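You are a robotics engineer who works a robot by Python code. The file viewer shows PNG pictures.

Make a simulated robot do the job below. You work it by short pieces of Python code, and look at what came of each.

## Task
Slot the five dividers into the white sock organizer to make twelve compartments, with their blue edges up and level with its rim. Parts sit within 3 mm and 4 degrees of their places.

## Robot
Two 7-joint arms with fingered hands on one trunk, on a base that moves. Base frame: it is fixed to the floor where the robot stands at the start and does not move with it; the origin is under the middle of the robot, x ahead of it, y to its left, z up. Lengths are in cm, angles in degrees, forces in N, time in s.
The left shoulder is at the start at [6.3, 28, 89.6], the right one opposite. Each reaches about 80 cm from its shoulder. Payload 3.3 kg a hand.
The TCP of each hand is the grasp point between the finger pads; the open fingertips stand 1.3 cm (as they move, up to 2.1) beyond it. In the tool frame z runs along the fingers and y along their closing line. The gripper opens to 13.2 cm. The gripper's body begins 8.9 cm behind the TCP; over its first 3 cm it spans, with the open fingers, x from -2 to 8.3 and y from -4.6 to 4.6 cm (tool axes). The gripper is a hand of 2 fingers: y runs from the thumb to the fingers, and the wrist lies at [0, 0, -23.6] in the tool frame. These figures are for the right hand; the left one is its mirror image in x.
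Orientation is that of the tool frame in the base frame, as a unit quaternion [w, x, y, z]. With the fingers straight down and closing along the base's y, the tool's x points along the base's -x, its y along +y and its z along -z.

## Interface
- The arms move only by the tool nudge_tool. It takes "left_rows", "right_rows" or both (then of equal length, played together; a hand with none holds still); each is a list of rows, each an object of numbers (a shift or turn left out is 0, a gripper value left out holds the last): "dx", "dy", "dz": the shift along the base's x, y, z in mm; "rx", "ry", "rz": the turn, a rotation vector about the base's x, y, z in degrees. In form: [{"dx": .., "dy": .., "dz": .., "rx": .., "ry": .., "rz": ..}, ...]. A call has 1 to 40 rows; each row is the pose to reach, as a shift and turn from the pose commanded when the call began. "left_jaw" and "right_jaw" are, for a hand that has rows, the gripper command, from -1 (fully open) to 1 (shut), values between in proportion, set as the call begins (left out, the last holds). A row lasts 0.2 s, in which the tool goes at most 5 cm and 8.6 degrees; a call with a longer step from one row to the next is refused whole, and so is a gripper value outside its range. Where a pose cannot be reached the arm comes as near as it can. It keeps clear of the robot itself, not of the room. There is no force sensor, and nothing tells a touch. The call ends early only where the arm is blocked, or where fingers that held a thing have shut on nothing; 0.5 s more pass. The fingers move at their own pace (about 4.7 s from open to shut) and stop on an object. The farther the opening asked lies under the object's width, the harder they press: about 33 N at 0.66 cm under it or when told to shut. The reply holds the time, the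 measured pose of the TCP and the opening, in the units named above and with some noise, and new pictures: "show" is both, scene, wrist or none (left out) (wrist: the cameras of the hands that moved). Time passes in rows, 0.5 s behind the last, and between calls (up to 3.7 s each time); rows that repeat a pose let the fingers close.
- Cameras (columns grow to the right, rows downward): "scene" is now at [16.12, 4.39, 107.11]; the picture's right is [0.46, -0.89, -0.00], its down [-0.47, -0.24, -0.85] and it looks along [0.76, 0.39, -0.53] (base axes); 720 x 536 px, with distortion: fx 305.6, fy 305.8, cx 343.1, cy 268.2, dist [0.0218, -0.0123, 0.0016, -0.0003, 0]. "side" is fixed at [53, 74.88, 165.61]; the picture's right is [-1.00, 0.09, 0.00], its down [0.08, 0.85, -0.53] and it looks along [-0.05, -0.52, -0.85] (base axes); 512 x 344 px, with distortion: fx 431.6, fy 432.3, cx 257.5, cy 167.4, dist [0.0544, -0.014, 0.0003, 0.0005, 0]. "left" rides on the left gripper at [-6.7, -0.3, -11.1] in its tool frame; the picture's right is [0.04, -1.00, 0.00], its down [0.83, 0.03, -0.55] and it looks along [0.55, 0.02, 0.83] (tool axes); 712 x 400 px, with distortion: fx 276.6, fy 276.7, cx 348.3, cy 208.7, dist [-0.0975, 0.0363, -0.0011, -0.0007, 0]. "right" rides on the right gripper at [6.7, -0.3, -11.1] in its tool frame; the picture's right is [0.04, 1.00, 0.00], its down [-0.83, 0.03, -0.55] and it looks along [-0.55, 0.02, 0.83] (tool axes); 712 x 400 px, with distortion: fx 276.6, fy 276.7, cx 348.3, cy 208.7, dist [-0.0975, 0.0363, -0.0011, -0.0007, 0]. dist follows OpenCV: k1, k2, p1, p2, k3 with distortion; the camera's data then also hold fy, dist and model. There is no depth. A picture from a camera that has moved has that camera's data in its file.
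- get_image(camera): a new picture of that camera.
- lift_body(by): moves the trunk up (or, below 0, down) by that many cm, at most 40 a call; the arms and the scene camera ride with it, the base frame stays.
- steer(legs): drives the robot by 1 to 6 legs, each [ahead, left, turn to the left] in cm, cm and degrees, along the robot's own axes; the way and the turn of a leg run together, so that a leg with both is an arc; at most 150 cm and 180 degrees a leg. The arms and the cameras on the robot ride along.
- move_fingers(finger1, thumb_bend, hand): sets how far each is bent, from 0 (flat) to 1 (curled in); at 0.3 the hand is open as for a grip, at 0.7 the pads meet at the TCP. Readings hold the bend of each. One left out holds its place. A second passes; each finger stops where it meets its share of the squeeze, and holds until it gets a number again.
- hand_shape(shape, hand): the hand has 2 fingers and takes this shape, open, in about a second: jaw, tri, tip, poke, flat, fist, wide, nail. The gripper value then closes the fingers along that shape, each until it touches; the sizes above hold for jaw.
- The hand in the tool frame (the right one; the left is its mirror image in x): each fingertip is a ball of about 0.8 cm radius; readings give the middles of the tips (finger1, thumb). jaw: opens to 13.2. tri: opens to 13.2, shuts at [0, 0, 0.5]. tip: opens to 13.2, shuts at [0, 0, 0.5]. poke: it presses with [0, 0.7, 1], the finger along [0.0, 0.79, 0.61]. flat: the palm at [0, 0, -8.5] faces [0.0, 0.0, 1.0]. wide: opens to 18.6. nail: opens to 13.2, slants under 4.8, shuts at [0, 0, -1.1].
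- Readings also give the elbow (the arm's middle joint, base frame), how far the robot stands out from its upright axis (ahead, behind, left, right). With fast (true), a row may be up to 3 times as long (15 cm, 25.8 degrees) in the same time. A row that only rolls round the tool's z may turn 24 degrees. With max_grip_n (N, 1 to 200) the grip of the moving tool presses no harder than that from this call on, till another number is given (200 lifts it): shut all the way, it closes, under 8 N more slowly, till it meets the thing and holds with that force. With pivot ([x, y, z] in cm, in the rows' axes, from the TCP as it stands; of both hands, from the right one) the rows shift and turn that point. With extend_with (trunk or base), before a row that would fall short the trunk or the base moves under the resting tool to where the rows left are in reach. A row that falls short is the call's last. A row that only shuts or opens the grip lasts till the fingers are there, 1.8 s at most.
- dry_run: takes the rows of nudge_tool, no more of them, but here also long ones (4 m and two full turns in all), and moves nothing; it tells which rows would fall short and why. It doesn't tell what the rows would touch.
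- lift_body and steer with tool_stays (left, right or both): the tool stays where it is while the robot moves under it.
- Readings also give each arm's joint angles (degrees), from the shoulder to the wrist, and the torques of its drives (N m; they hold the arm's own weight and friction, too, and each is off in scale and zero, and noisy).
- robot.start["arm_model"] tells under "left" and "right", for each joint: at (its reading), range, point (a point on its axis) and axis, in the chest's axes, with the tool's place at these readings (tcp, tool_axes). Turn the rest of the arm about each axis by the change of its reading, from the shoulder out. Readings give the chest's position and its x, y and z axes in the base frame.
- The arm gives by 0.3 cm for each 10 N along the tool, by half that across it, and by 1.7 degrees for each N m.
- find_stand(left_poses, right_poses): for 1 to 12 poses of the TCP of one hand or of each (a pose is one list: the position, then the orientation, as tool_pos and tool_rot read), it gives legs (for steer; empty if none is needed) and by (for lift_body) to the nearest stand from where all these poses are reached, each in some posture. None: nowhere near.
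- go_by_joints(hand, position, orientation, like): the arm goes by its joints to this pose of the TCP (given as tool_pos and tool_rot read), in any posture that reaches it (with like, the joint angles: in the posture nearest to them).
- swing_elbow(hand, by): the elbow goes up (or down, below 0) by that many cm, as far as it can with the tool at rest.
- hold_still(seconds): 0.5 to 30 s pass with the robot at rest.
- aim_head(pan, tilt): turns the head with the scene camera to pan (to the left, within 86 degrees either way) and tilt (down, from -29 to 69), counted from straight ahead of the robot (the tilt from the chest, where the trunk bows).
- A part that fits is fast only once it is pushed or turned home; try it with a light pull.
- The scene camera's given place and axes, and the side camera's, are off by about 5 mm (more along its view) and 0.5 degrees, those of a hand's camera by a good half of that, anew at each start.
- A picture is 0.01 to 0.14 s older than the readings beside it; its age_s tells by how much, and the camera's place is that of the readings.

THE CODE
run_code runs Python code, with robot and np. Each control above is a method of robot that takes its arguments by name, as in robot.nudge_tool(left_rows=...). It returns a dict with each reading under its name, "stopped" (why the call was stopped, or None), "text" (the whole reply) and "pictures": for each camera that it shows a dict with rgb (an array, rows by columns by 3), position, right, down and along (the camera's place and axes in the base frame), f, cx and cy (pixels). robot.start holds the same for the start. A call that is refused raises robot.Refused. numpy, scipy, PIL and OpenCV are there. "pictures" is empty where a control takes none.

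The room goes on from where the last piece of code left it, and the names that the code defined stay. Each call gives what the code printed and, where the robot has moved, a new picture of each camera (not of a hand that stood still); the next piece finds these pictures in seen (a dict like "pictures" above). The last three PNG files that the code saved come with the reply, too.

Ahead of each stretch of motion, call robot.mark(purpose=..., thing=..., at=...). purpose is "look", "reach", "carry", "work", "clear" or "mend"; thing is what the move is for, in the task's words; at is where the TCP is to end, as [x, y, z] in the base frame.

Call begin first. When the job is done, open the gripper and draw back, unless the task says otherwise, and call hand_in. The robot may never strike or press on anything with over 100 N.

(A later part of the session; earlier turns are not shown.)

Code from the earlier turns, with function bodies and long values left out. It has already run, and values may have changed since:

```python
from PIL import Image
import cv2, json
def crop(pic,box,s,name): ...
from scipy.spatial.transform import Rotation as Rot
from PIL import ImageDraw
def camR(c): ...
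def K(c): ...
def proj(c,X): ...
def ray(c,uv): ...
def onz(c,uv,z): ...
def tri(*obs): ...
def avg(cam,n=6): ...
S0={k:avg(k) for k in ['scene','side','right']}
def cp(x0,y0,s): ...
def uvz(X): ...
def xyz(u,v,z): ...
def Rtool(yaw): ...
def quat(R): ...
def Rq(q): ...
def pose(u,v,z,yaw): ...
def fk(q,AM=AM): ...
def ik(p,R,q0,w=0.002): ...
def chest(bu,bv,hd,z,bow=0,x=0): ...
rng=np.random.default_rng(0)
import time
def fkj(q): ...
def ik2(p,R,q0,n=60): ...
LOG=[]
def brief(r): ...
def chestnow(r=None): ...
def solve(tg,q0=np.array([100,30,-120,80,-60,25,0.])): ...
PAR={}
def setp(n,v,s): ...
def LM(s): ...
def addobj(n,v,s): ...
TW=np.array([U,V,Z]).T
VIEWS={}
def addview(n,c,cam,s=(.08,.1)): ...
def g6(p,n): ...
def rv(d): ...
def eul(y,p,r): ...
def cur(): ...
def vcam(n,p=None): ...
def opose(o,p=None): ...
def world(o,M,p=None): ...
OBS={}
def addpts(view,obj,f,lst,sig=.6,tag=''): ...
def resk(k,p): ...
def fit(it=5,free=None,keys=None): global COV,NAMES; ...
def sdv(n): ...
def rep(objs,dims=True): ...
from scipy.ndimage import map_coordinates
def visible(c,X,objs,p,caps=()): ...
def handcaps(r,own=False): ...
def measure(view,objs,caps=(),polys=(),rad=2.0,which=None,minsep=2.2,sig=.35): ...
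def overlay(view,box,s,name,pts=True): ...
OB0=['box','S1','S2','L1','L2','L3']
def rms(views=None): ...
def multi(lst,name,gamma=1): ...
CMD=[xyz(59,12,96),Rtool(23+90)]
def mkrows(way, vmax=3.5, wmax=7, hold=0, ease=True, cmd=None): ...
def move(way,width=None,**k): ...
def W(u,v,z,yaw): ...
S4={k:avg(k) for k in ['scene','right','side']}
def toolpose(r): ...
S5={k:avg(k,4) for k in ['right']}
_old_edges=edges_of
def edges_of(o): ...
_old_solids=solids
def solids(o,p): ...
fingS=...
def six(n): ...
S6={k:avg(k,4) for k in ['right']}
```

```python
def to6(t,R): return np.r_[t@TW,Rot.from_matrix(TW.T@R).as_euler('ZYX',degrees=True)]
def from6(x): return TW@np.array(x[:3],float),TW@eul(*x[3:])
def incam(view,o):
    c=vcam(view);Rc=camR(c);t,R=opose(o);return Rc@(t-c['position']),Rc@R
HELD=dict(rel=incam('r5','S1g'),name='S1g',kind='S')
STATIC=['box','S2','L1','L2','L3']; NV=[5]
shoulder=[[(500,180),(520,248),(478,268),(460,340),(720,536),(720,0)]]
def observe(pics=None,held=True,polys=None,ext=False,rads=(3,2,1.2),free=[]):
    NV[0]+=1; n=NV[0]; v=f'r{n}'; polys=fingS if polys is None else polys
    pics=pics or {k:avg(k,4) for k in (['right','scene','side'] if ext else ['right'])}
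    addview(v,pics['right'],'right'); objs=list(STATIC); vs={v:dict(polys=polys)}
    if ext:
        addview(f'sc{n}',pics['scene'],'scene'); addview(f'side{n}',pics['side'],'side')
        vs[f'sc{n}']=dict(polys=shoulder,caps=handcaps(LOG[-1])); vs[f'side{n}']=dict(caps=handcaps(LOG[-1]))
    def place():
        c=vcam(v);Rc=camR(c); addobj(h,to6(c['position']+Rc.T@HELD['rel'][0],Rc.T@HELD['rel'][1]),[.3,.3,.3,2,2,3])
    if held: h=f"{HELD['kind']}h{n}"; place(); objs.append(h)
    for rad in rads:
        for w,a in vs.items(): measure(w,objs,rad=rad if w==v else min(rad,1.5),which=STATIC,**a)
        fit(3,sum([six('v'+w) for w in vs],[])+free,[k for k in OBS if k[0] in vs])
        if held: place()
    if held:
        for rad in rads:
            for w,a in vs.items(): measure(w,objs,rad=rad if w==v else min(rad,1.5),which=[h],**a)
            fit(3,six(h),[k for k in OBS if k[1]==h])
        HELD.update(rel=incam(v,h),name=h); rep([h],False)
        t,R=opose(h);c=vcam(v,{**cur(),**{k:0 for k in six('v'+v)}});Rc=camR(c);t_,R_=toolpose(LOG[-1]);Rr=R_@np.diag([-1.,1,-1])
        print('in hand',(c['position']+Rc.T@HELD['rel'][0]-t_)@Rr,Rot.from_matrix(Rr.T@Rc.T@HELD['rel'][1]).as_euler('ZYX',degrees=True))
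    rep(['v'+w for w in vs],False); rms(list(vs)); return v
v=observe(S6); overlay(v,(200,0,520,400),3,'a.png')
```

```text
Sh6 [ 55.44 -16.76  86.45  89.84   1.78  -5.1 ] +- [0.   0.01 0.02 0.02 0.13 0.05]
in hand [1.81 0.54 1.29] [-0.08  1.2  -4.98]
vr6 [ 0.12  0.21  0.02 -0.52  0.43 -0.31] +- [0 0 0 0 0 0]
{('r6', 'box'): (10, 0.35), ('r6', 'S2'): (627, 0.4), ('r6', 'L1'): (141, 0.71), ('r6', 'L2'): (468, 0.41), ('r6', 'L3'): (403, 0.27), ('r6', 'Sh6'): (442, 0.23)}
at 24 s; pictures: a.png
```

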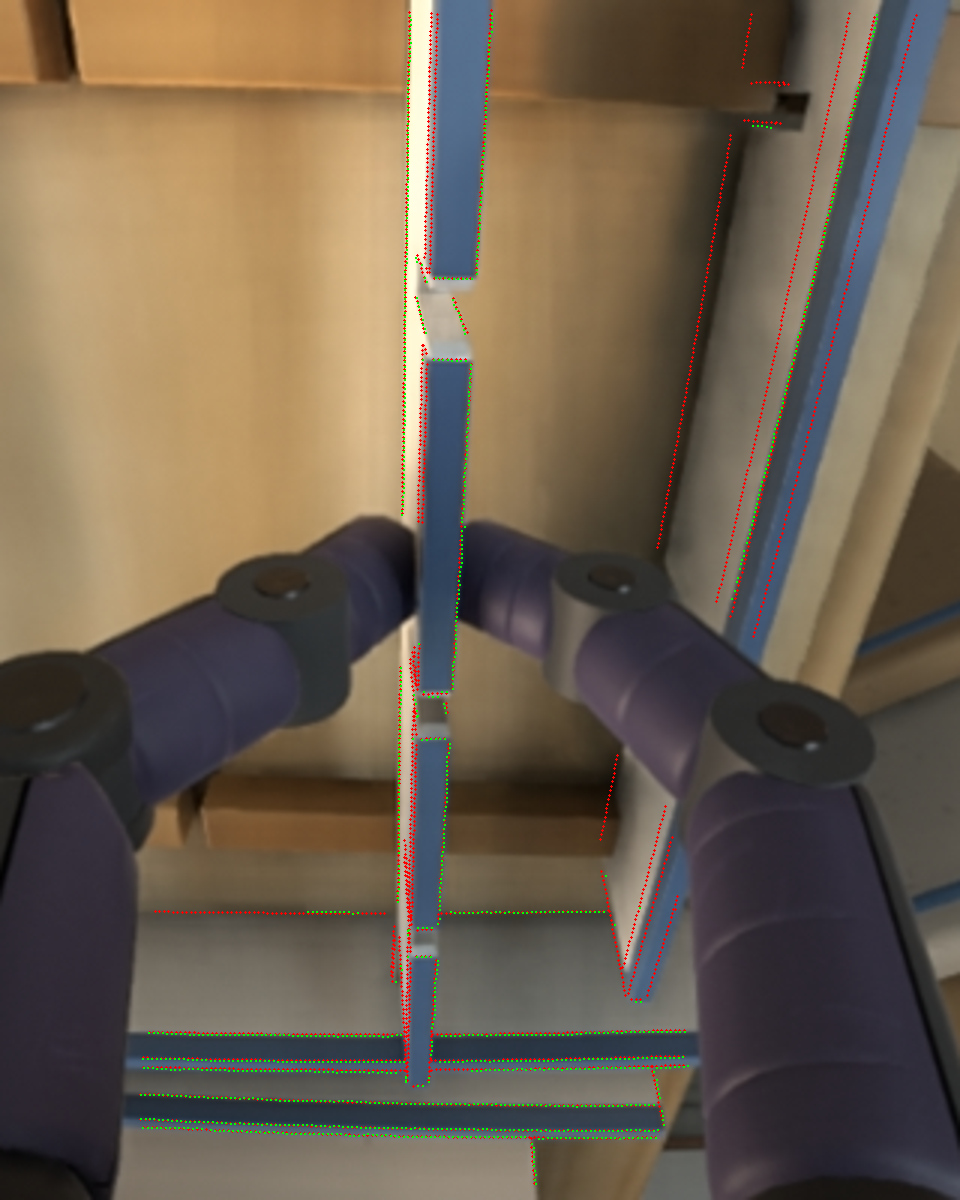

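```python
from scipy.ndimage import gaussian_filter
def dropview(v):
    for k in [k for k in OBS if k[0]==v]: del OBS[k]
def coarse(view,names,sig,which,n=400,iters=7):
    # cross-entropy search on edge strength
    p=cur();c=vcam(view,p);img=np.asarray(c['rgb'],float)
    gx=gaussian_filter(img,(.8,.8,0),order=(0,1,0));gy=gaussian_filter(img,(.8,.8,0),order=(1,0,0))
    Gt=np.stack([(gx*gx).sum(2),(gx*gy).sum(2),(gy*gy).sum(2)],-1).astype(np.float32)
    S=[(o,)+VIEWS[view]['mn'][o] for o in which if o in VIEWS[view]['mn'] and len(VIEWS[view]['mn'][o][0])]
    nr=np.concatenate([s[2] for s in S]); wt=np.concatenate([s[3] for s in S]); NN=np.c_[nr[:,0]**2,2*nr[:,0]*nr[:,1],nr[:,1]**2]
    isv=names[0][0]=='v'; Xs=np.concatenate([world(s[0],s[1],p) for s in S])
    def score(x):
        p.update(zip(names,x))
        uv=(proj(vcam(view,p),Xs) if isv else proj(c,np.concatenate([world(s[0],s[1],p) for s in S]))).astype(np.float32)
        g=np.sqrt(np.maximum((cv2.remap(Gt,uv[None,:,0],uv[None,:,1],cv2.INTER_LINEAR)[0]*NN).sum(1),0)); return (wt*np.tanh(g/30)).sum()/wt.sum()
    x0=np.array([p[k] for k in names]);mu=x0.copy();sig=np.array(sig);Cv=np.diag(sig**2)
    for i in range(iters):
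        X=rng.multivariate_normal(mu,Cv,n if i<2 else n//2);sc_=np.array([score(x) for x in X])-.002*(((X-x0)/sig)**2).sum(1)
        el=X[np.argsort(-sc_)[:20]];mu=el.mean(0);Cv=np.cov(el.T)*1.2+np.diag(sig**2)*.003
    for k,x in zip(names,mu): PAR[k][0]=x
    return score(x0),score(mu)
import inspect
def measure(view,objs,caps=(),polys=(),rad=2.0,which=None,minsep=2.2,sig=.35):
    p=cur(); c=vcam(view,p); img=np.asarray(c['rgb'],float); Hh,Wd=img.shape[:2]; S={}
    mask=np.ones((Hh,Wd),np.uint8)
    for pl in polys: cv2.fillPoly(mask,[np.array(pl,np.int32)],0)
    eid=0
    for o in objs:
        Ms=[];Ts=[];Es=[]
        for s0,s1 in edges_of(o):
            M0,M1=LM(s0),LM(s1); eid+=1
            ss=np.linspace(0,1,40); X=world(o,M0[None]*(1-ss[:,None,None])+M1[None]*ss[:,None,None],p)
            dd=X-c['position']; ok=dd@c['along']/np.linalg.norm(dd,axis=1)>.5
            if ok.sum()<2: continue
            uv=proj(c,X[ok]); cl=np.r_[0,np.cumsum(np.linalg.norm(np.diff(uv,axis=0),axis=1))]
            if cl[-1]<3: continue
            n=int((cl[-1]-3)/1.5)+1; s=np.interp(cl[-1]/2+(np.arange(n)-(n-1)/2)*1.5,cl,ss[ok])
            Ms.append(M0[None]*(1-s[:,None,None])+M1[None]*s[:,None,None]); Ts+=[(X[-1]-X[0])/np.linalg.norm(X[-1]-X[0])]*n; Es+=[eid]*n
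        if not Ms: continue
        M=np.concatenate(Ms);X=world(o,M,p);uv=proj(c,X);tg=proj(c,X+.01*np.array(Ts))-uv;tg/=np.linalg.norm(tg,axis=1,keepdims=True)
        ok=(uv[:,0]>4)&(uv[:,0]<Wd-5)&(uv[:,1]>4)&(uv[:,1]<Hh-5)
        ok[ok]=mask[uv[ok,1].astype(int),uv[ok,0].astype(int)]>0
        ok[ok]=visible(c,X[ok],objs,p,caps)
        S[o]=(M[ok],uv[ok],tg[ok],np.array(Es)[ok])
    auv,atg,aE=[np.concatenate([s[i] for s in S.values()]) for i in (1,2,3)]
    VIEWS[view]['vis']={o:s[0] for o,s in S.items()}; VIEWS[view]['args']=dict(objs=objs,caps=caps,polys=polys)
    VIEWS[view]['mn']={o:(s[0],np.c_[-s[2][:,1],s[2][:,0]],1/np.sqrt(np.maximum(8,np.bincount(s[3],minlength=1)[s[3]]))) for o,s in S.items()}
    for o,(M,uv,tg,Es) in S.items():
        if (which is not None and o not in which) or len(uv)==0: continue
        nr=np.c_[-tg[:,1],tg[:,0]]
        dn=np.abs(nr@auv.T-(nr*uv).sum(1)[:,None]); dt=np.abs(tg@auv.T-(tg*uv).sum(1)[:,None])
        sep=np.where((dt<1.0)&(aE[None]!=Es[:,None])&(dn>.4),dn,99).min(1)
        off=np.arange(-rad-1,rad+1.01,.1); Q=uv[:,None]+off[None,:,None]*nr[:,None]
        pr=np.stack([map_coordinates(img[...,k],[Q[...,1],Q[...,0]],order=3,mode='nearest') for k in range(3)],-1)
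        gm=np.linalg.norm(pr[:,10:]-pr[:,:-10],axis=2); of=off[5:-5]
        pk=np.zeros_like(gm,bool); pk[:,1:-1]=(gm[:,1:-1]>=gm[:,:-2])&(gm[:,1:-1]>gm[:,2:])
        sc_=np.where(pk&(np.abs(of)[None]<=np.minimum(rad,sep/2)[:,None]),gm,0); j=sc_.argmax(1); g_=sc_.max(1)
        ok=(g_>14)&(sep>minsep)
        cnt=np.bincount(Es[ok],minlength=1)[Es[ok]]
        OBS[(view,o,'e')]=(view,o,M[ok],(uv+of[j][:,None]*nr)[ok],nr[ok],sig*np.sqrt(1+(25/g_[ok])**2)*np.maximum(1,cnt/8)**.35)
def observe(pics=None,held=True,polys=None,ext=False,rads=(2,1.2),free=[],hs=(.12,.12,.12,.7,.7,1.2)):
    NV[0]+=1; n=NV[0]; v=f'r{n}'; polys=fingS if polys is None else polys
    pics=pics or {k:avg(k,4) for k in (['right','scene','side'] if ext else ['right'])}
    addview(v,pics['right'],'right'); objs=list(STATIC); vs={v:dict(polys=polys)}; VIEWS[v]['r']=LOG[-1]; VIEWS[v]['cmd']=[x.copy() for x in CMD]
    if ext:
        addview(f'sc{n}',pics['scene'],'scene'); addview(f'side{n}',pics['side'],'side')
        vs[f'sc{n}']=dict(polys=shoulder,caps=handcaps(LOG[-1])); vs[f'side{n}']=dict(caps=handcaps(LOG[-1]))
    def place():
        c=vcam(v);Rc=camR(c); addobj(h,to6(c['position']+Rc.T@HELD['rel'][0],Rc.T@HELD['rel'][1]),[.3,.3,.3,2,2,3])
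    if held: h=f"{HELD['kind']}h{n}"; place(); objs.append(h)
    measure(v,objs,which=[],**vs[v]); print('coarse',np.round(coarse(v,six('v'+v),[.13]*3+[.2]*3,STATIC),2))
    for rad in rads:
        if held: place()
        for w,a in vs.items(): measure(w,objs,rad=rad if w==v else min(rad,1.5),which=STATIC,**a)
        fit(3,sum([six('v'+w) for w in vs],[])+free,[k for k in OBS if k[0] in vs])
    if held:
        place(); print('coarse',np.round(coarse(v,six(h),hs,[h]),2))
        for rad in rads:
            for w,a in vs.items(): measure(w,objs,rad=rad if w==v else min(rad,1.5),which=[h],**a)
            fit(3,six(h),[k for k in OBS if k[1]==h])
        HELD.update(rel=incam(v,h),name=h); rep([h],False)
        t,R=opose(h);c=vcam(v,{**cur(),**{k:0 for k in six('v'+v)}});Rc=camR(c);t_,R_=toolpose(LOG[-1]);Rr=R_@np.diag([-1.,1,-1])
        print('in hand',(c['position']+Rc.T@HELD['rel'][0]-t_)@Rr,Rot.from_matrix(Rr.T@Rc.T@HELD['rel'][1]).as_euler('ZYX',degrees=True))
    for w in vs: print('v'+w,g6(cur(),'v'+w))
    rms(list(vs)); return v
dropview('r6'); t0=time.time()
v=observe(S6); overlay(v,(0,0,560,400),3,'a.png'); print(time.time()-t0)
```

```text
coarse [0.44 0.67]
coarse [0.79 0.8 ]
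Sh7 [ 55.68 -16.82  86.38  90.31   1.49  -4.85] +- [0.   0.01 0.02 0.02 0.14 0.06]
in hand [1.8  0.54 1.31] [-0.08  1.3  -4.96]
vr7 [-0.21  0.02  0.07 -0.12 -0.   -0.03]
{('r7', 'box'): (10, 0.38), ('r7', 'S2'): (611, 0.27), ('r7', 'L1'): (611, 0.16), ('r7', 'L2'): (471, 0.15), ('r7', 'L3'): (404, 0.15), ('r7', 'Sh7'): (435, 0.26)}
3.1297340393066406
at 24 s; pictures: a.png
```

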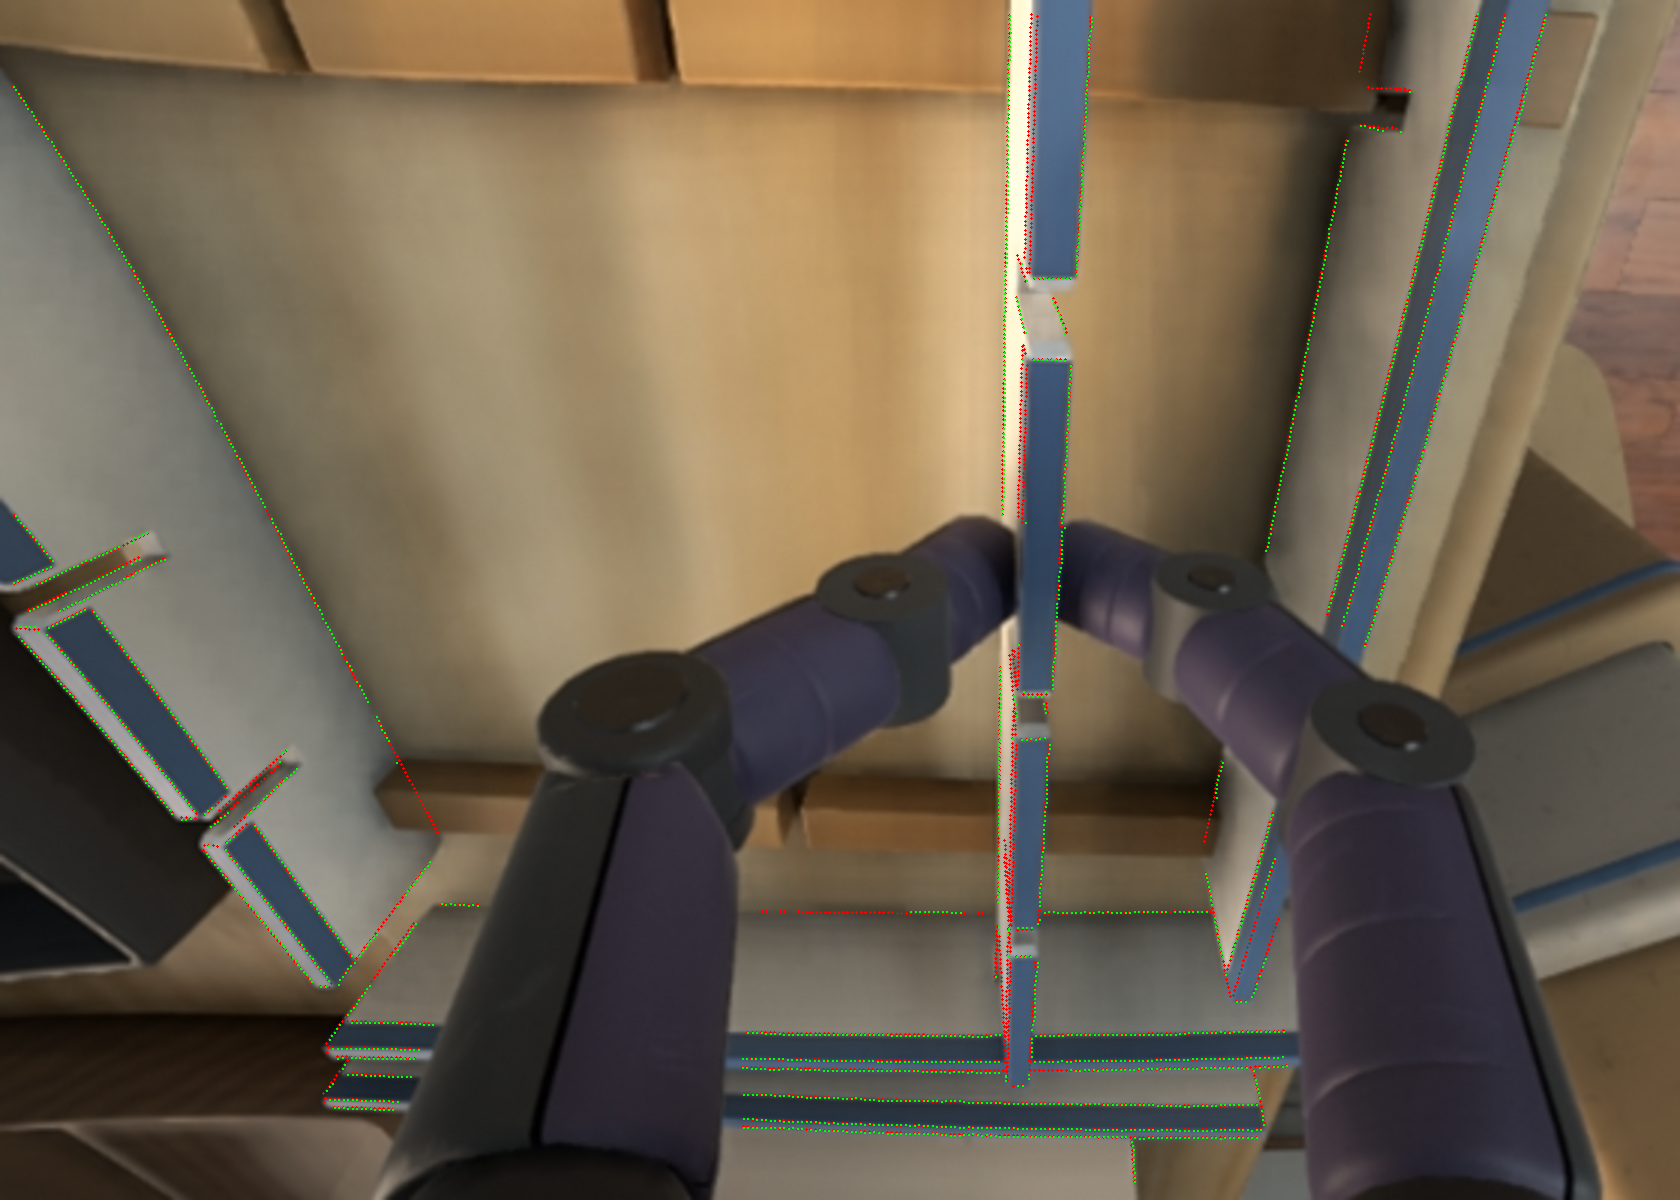

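```python
def shift(a,b,box):
    f=lambda c: cv2.cvtColor(np.asarray(c['rgb'],np.float32),cv2.COLOR_RGB2GRAY)[box[1]:box[3],box[0]:box[2]]
    M=np.eye(2,3,dtype=np.float32); cc,M=cv2.findTransformECC(f(a),f(b),M,cv2.MOTION_TRANSLATION,(3,100,1e-6),None,3); return round(cc,2),M[:,2]
S6['side']=avg('side');S6['scene']=avg('scene')
for nm,bx in dict(S2=(118,95,165,180),L23=(155,150,240,215),L1=(240,105,262,140),box=(172,215,230,300),tray=(15,115,100,200)).items(): print(nm,shift(S0['side'],S4['side'],bx),shift(S4['side'],S6['side'],bx))
```

```text
S2 (0.99, array([-0.02, -0.02], dtype=float32)) (1.0, array([0.04, 0.02], dtype=float32))
L23 (0.99, array([ 0.02, -0.  ], dtype=float32)) (1.0, array([-0.03,  0.  ], dtype=float32))
L1 (0.89, array([-0.25, -0.29], dtype=float32)) (0.96, array([ 0.01, -0.01], dtype=float32))
box (0.99, array([-0.04,  0.11], dtype=float32)) (1.0, array([-0.01, -0.03], dtype=float32))
tray (1.0, array([-0.04,  0.02], dtype=float32)) (1.0, array([-0.02,  0.01], dtype=float32))
at 24 s; pictures: none, as the robot has not moved
```

```python
for k in PAR:
    if k.startswith('vr') and k[-1] in '012': PAR[k][2]=.12
addview.__defaults__=((.12,.12),)
BOX=['box']
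def slot(kind,i,up,dx=0,dy=0):
    p=cur();t,R=opose(BOX[0])
    if kind=='S': return t+R@[dx,i*p['pv']/2+dy,up],R
    return t+R@[i*p['pu']+dx,dy,up],R@rv([0,0,90])
def hand_for(target,frm=None,hand=None):
    t,R=frm or opose(HELD['name']); hp,hR=hand or CMD; dR=target[1]@R.T
    return target[0]+dR@(hp-t),dR@hR
def slerp(R0,R1,s): return rv(s*Rot.from_matrix(R1@R0.T).as_rotvec(degrees=True))@R0
def carry_way(goal,zc=91):
    p0,R0=CMD;p1,R1=goal; d=p1-p0; d[2]=0
    at=lambda s,z,k:(np.r_[(p0+d*s)[:2],z],slerp(R0,R1,k))
    return [at(0,zc-1.7,0),at(.03,zc-.4,.02),at(.12,zc,.11),at(.8,zc,.85),at(.95,(zc+p1[2])/2+.3,.98),goal]
goal=hand_for(slot('S',1,5.9)); way=carry_way(goal)
print(uvz(goal[0]),robot.dry_run(right_rows=mkrows(way,vmax=3,wmax=6))['text'])
r=move(way,vmax=3,wmax=6)
v=observe(ext=True); overlay(v,(50,0,650,400),3,'a.png');overlay('sc'+v[1:],(210,220,380,380),6,'b.png');overlay('side'+v[1:],(160,160,380,344),5,'c.png')
print(to6(*slot('S',1,5.9)))
```

```text
[61.9  28.8  88.78] every row is in reach
right fingertips at the last pose, as now bent (base frame): [[45.4, 51.5, 88.3], [46.0, 50.1, 88.3]]
t 28.6 stop None uvz [62.   28.67 88.75] yaw-23,p,r [-0.57 -1.61  5.17] w 0.08 q [85.1, 24.4, -101.7, 79.7, -70.2, -4.0, 87.5] tq [14.11, 0.36, 5.02, 0.18, 0.18, -0.07, 0.01]
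  rows 20 cmd [61.9  28.8  88.78] meas-cmd [ 0.1  -0.13 -0.03] tips [[0.1, 0.77, 0.55], [0.05, -0.74, 0.46]] chest [2.91, 26.52, 127.76]
coarse [0.7  0.81]
coarse [0.68 0.75]
Sh8 [63.46 28.66 89.95 -0.55 -0.38  1.28] +- [0.01 0.   0.02 0.02 0.09 0.07]
in hand [1.44 0.09 1.09] [ 0.01  1.28 -3.94]
vr8 [ 0.02  0.07 -0.03  0.05  0.03 -0.12]
vsc8 [ 0.07 -0.02 -0.02  0.06  0.03 -0.02]
vside8 [-0. -0. -0. -0.  0.  0.]
{('r8', 'box'): (1071, 0.3), ('r8', 'L3'): (131, 0.43), ('sc8', 'box'): (554, 0.17), ('sc8', 'S2'): (48, 0.17), ('sc8', 'L1'): (23, 0.16), ('sc8', 'L2'): (53, 0.15), ('sc8', 'L3'): (66, 0.15), ('side8', 'box'): (402, 0.15), ('side8', 'S2'): (46, 0.15), ('side8', 'L1'): (42, 0.15), ('side8', 'L2'): (17, 0.44), ('side8', 'L3'): (58, 0.15), ('r8', 'Sh8'): (395, 0.17), ('sc8', 'Sh8'): (21, 0.3), ('side8', 'Sh8'): (112, 0.58)}
[63.55 28.99 90.02 -0.5  -0.    0.01]
at 29 s; pictures: scene, right, side, a.png, b.png, c.png
```

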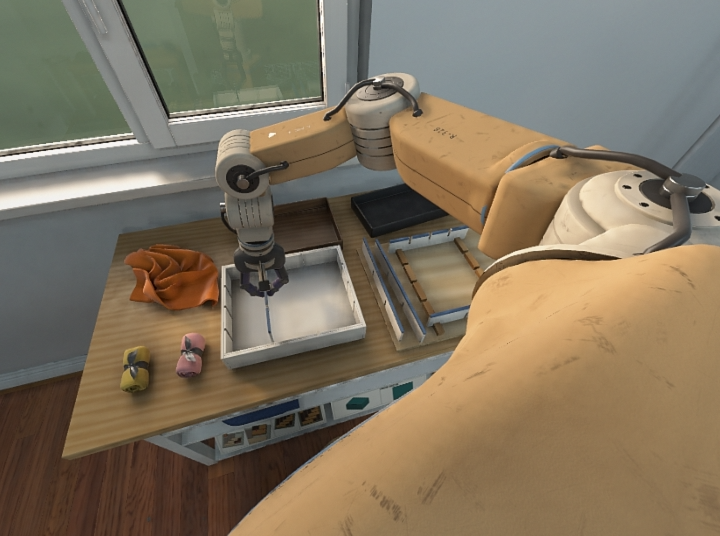

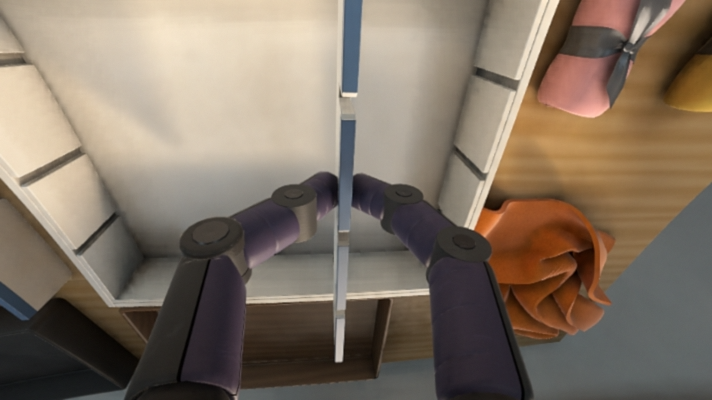

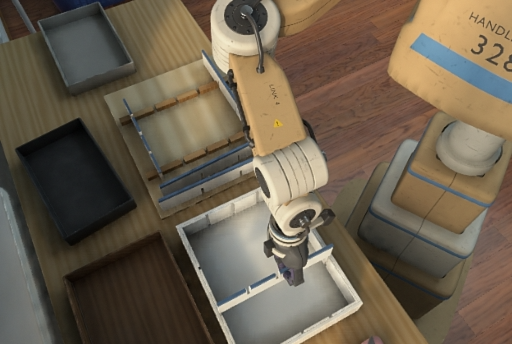

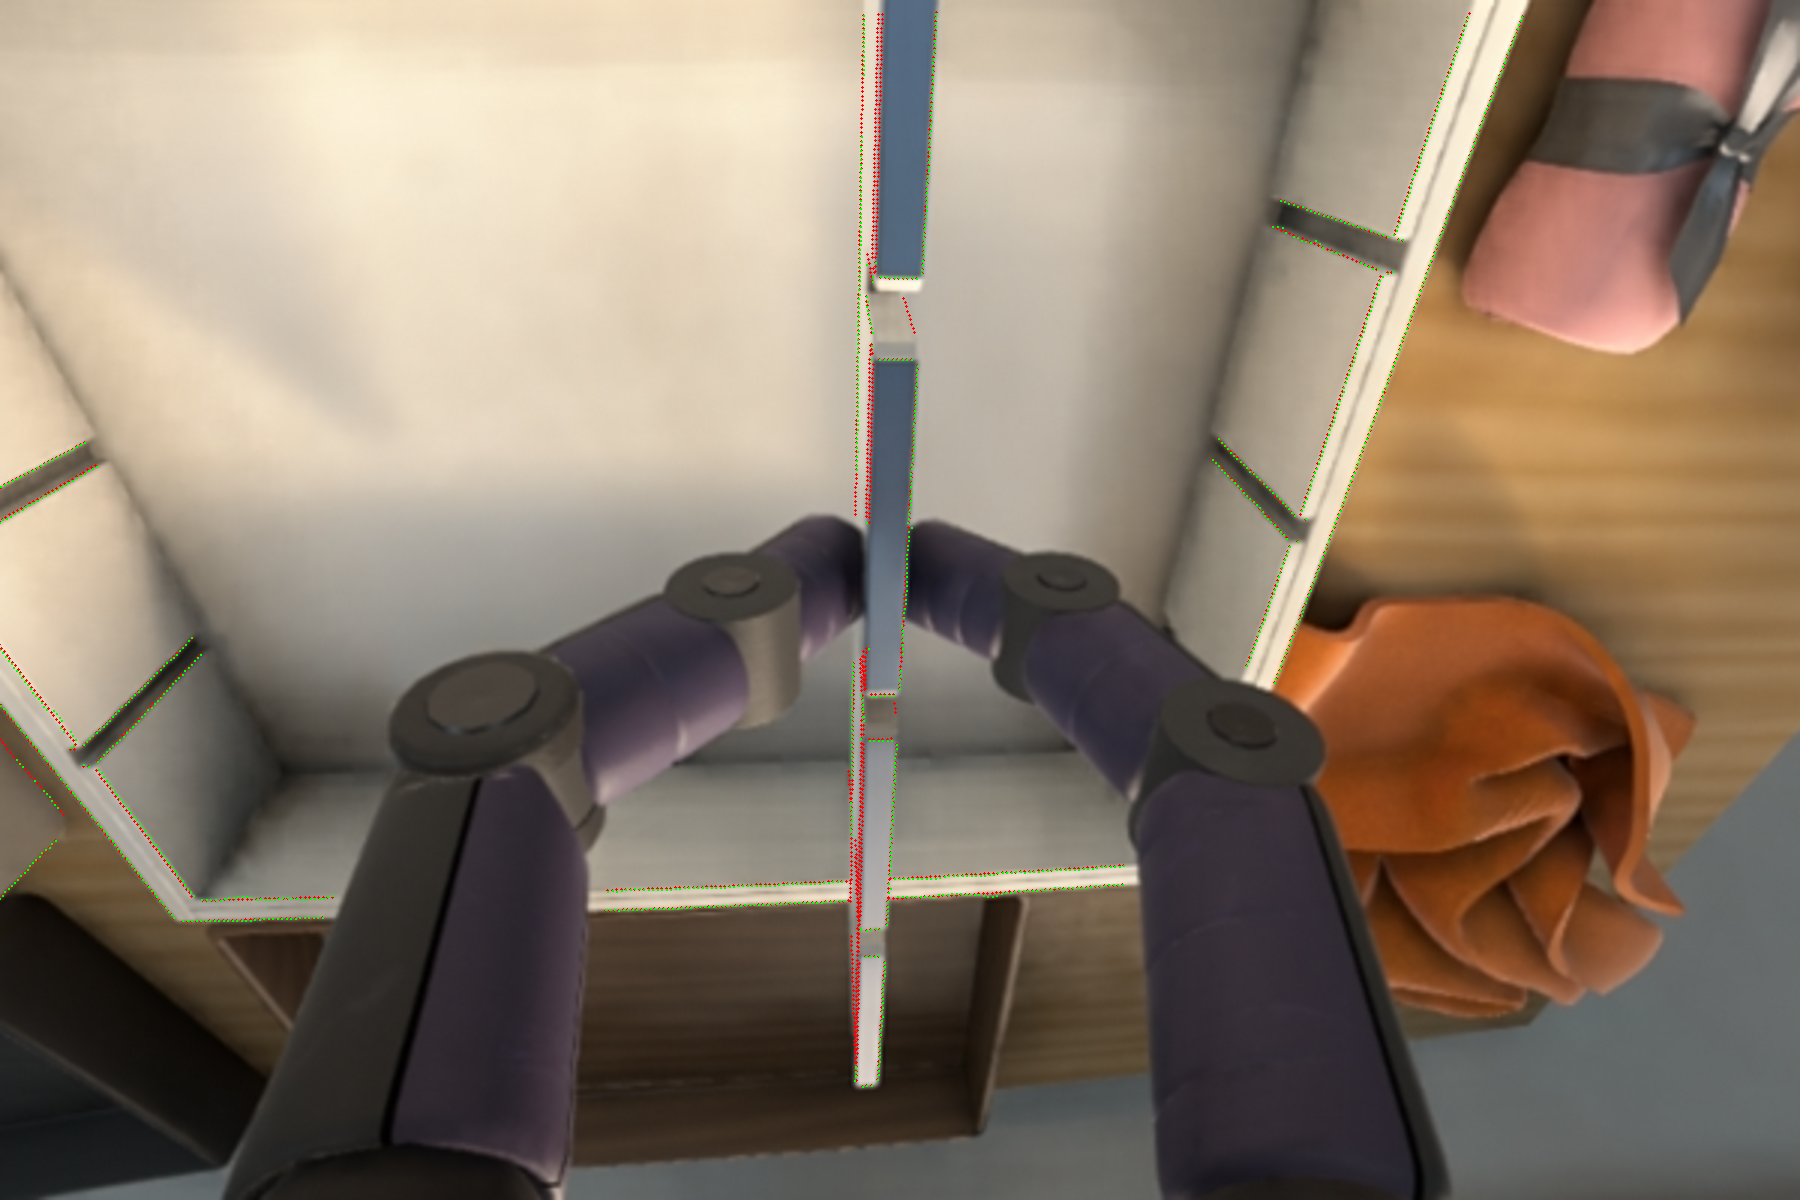

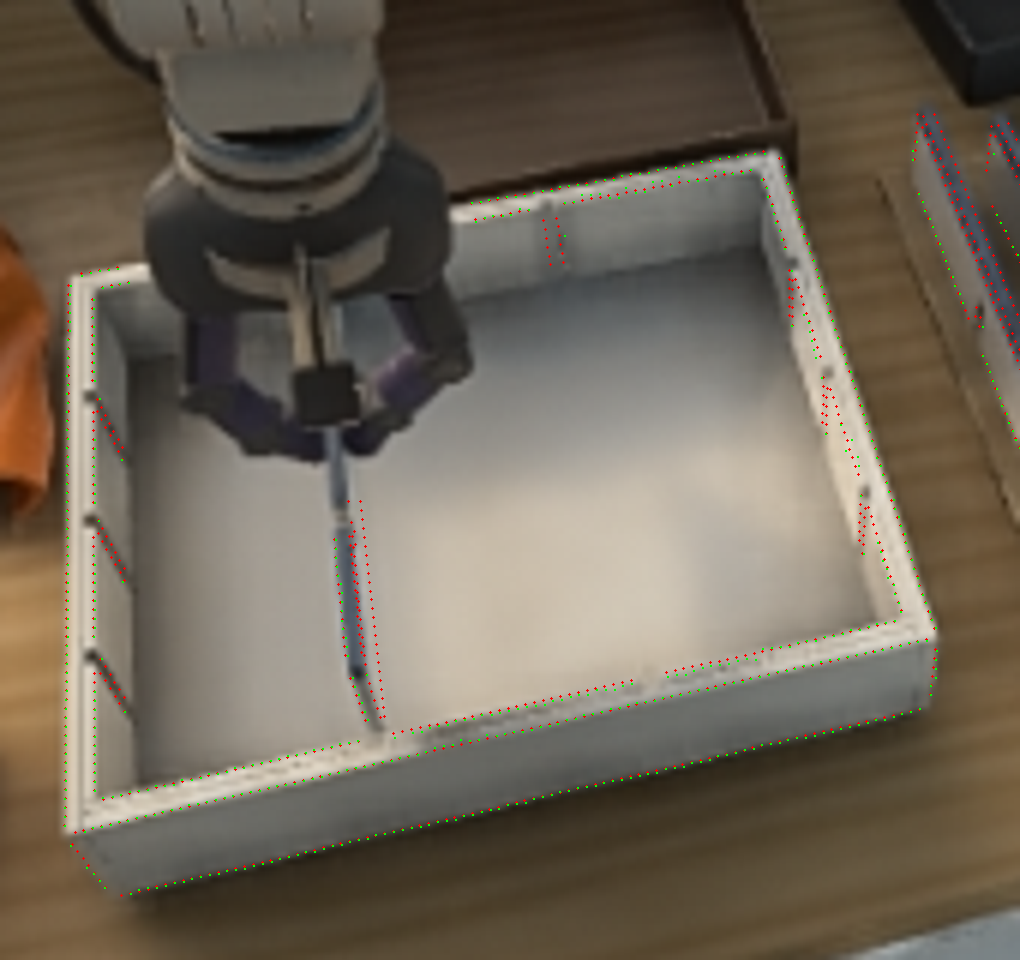

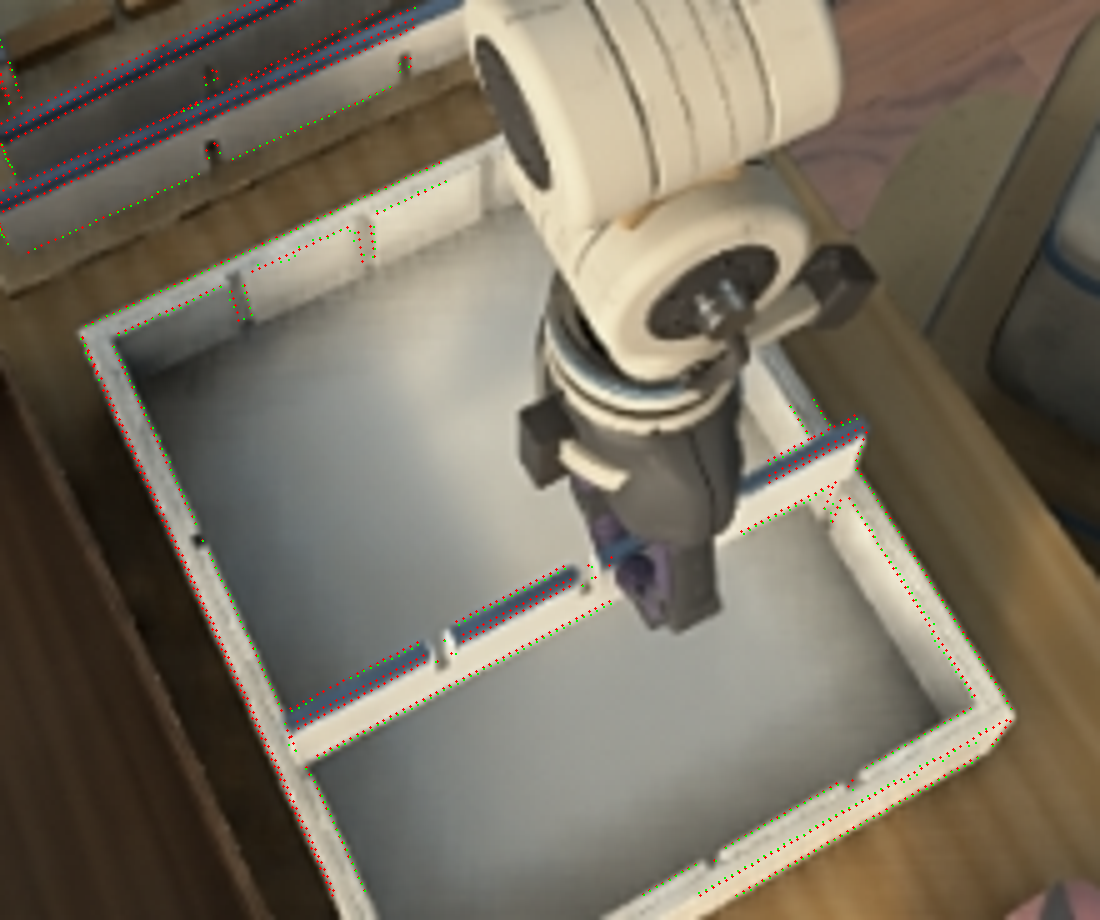

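```python
for w in ['r7','r8']:
    c=VIEWS[w]['c'];t_,R_=toolpose(VIEWS[w]['r']);print(w,(c['position']-t_)@R_,[p['pictures']['right']['position'] for p in c['reads']])
v=observe(ext=True)
c=VIEWS[v]['c'];print((c['position']-t_)@R_)
print(shift(VIEWS['r8']['c'],c,(0,40,150,320)),shift(VIEWS['r8']['c'],c,(320,20,380,160)),shift(VIEWS['side8']['c'],VIEWS['side9']['c'],(220,230,330,310)))
fit(4); rep(['box','Sh8','Sh9','mright','mscene','mside']+['v'+n for n in VIEWS if n[0]=='r']); rms([v,'sc9','side9'])
```

```text
r7 [  6.56   0.1  -11.29] [array([61.39, -1.33, 96.44]), array([61.39, -1.33, 96.44]), array([61.39, -1.33, 96.44]), array([61.39, -1.33, 96.44])]
r8 [  6.93  -0.29 -11.07] [array([39.67, 46.67, 99.55]), array([39.67, 46.67, 99.55]), array([39.67, 46.67, 99.55]), array([39.67, 46.67, 99.55])]
coarse [0.7  0.81]
coarse [0.75 0.78]
Sh9 [63.45 28.66 89.98 -0.49 -0.23  2.61] +- [0.01 0.   0.01 0.02 0.09 0.19]
in hand [1.42 0.09 1.12] [ 0.07  1.43 -2.6 ]
vr9 [ 0.02  0.07 -0.02  0.05  0.03 -0.12]
vsc9 [ 0.07 -0.02 -0.03  0.06  0.03 -0.02]
vside9 [-0. -0. -0. -0.  0.  0.]
{('r9', 'box'): (1076, 0.3), ('r9', 'L3'): (130, 0.43), ('sc9', 'box'): (550, 0.17), ('sc9', 'S2'): (48, 0.16), ('sc9', 'L1'): (23, 0.16), ('sc9', 'L2'): (53, 0.16), ('sc9', 'L3'): (66, 0.15), ('side9', 'box'): (401, 0.15), ('side9', 'S2'): (46, 0.15), ('side9', 'L1'): (42, 0.15), ('side9', 'L2'): (17, 0.44), ('side9', 'L3'): (56, 0.15), ('r9', 'Sh9'): (313, 0.29), ('sc9', 'Sh9'): (21, 0.29), ('side9', 'Sh9'): (119, 0.46)}
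[  6.93  -0.29 -11.07]
(1.0, array([-0., -0.], dtype=float32)) (1.0, array([0., 0.], dtype=float32)) (1.0, array([-0.,  0.], dtype=float32))
{'a': 12.463, 'b': 15.198, 'w': 0.95, 'w1': 0.625, 'H': 5.568, 'D': 4.729, 'g': 0.598, 'pu': 5.864, 'pv': 9.64, 'Ls': 11.817, 'Ll': 14.578, 't': 0.504, 'h': 4.982, 'gs': 0.579, 'bl': 0.78, 'one': 1.0, 'fscene': 0.003, 'fright': 0.08, 'fside': 0.129}
box [63.49 24.13 84.1  -0.47  0.01  0.01] +- [0.06 0.06 0.13 0.08 0.01 0.01]
Sh8 [63.42 28.64 89.94 -0.56 -0.29  1.14] +- [0.06 0.06 0.13 0.08 0.09 0.07]
Sh9 [63.42 28.64 89.95 -0.5  -0.24  2.03] +- [0.06 0.06 0.13 0.08 0.09 0.2 ]
mright [ 0.23  0.01  0.44  0.28 -0.1  -0.17] +- [0.06 0.09 0.12 0.04 0.06 0.07]
mscene [ 0.21  0.02 -1.05  0.82 -0.08 -0.12] +- [0.09 0.1  0.13 0.05 0.07 0.07]
mside [ 0.13  0.24 -0.3   0.3   0.02  0.04] +- [0.12 0.11 0.2  0.04 0.07 0.08]
vr0 [ 0.05  0.06  0.06 -0.05 -0.05  0.07] +- [0.08 0.08 0.06 0.04 0.04 0.04]
vr1 [-0.12 -0.13  0.04  0.04  0.03  0.04] +- [0.06 0.06 0.07 0.05 0.06 0.04]
vr2 [ 0.08  0.11 -0.03 -0.16  0.08 -0.05] +- [0.07 0.08 0.07 0.06 0.05 0.04]
vr3 [-0.01 -0.04 -0.01  0.14 -0.15  0.03] +- [0.06 0.05 0.05 0.04 0.05 0.04]
vr4 [ 0.07 -0.08 -0.05  0.06 -0.    0.01] +- [0.06 0.05 0.05 0.04 0.04 0.04]
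vr5 [ 0.07  0.04  0.04 -0.03 -0.03  0.01] +- [0.06 0.06 0.05 0.04 0.04 0.04]
vr6 [0. 0. 0. 0. 0. 0.] +- [0.12 0.12 0.12 0.1  0.1  0.1 ]
vr7 [-0.17 -0.01  0.04 -0.12 -0.01 -0.03] +- [0.06 0.06 0.05 0.04 0.04 0.04]
vr8 [ 0.05  0.03 -0.02  0.11  0.09 -0.07] +- [0.06 0.05 0.05 0.04 0.04 0.04]
vr9 [ 0.04  0.03 -0.03  0.11  0.08 -0.07] +- [0.06 0.05 0.05 0.04 0.04 0.04]
{('r9', 'box'): (1076, 0.25), ('r9', 'L3'): (130, 0.19), ('sc9', 'box'): (550, 0.2), ('sc9', 'S2'): (48, 0.16), ('sc9', 'L1'): (23, 0.17), ('sc9', 'L2'): (53, 0.15), ('sc9', 'L3'): (66, 0.14), ('side9', 'box'): (401, 0.2), ('side9', 'S2'): (46, 0.18), ('side9', 'L1'): (42, 0.18), ('side9', 'L2'): (17, 0.37), ('side9', 'L3'): (56, 0.13), ('r9', 'Sh9'): (313, 0.25), ('sc9', 'Sh9'): (21, 0.33), ('side9', 'Sh9'): (119, 0.32)}
at 29 s; pictures: none, as the robot has not moved
```

```python
c=vcam('r9'); img=(VIEWS['r9']['c']['rgb']+VIEWS['r8']['c']['rgb'])/2
multi([({'rgb':img},(320,0,380,130),10),({'rgb':img},(315,120,375,250),10),({'rgb':img},(310,240,370,370),10)],'a.png')
def strip(view,o,xs,img=None):
    # brightness across the divider against lateral offset at the level of its lower edge
    p=cur();c=vcam(view);t,R=opose(o);img=c['rgb'] if img is None else img; ys=np.arange(-1,.81,.02); out=[]
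    for x0,x1 in xs:
        X=np.array([[x,y,-p['h']] for x in np.linspace(x0,x1,40) for y in ys])@R.T+t; uv=proj(c,X)
        out.append(np.stack([map_coordinates(img[...,k],[uv[:,1],uv[:,0]],order=3).reshape(40,-1).mean(0) for k in range(3)],1))
    im=Image.new('RGB',(1260,800),'white');d=ImageDraw.Draw(im)
    for y in np.arange(-1,.81,.1): d.line([((y+1)*700,0),((y+1)*700,800)],fill=(220,220,220)); d.text(((y+1)*700,785),f'{y:.1f}',fill=0)
    for y in(-.25,.25): d.line([((y+1)*700,0),((y+1)*700,800)],fill=0)
    for o_,col in zip(out,['red','green','blue','orange','purple']): d.line([((y+1)*700,780-3*b) for y,b in zip(ys,o_.mean(1))],fill=col,width=2)
    return im
strip('r9','Sh8',[(-9,-7.5),(-7.5,-6),(-2.5,-.5),(4,6),(9,11)],img).save('b.png')
```

```text
at 29 s; pictures: a.png, b.png
```

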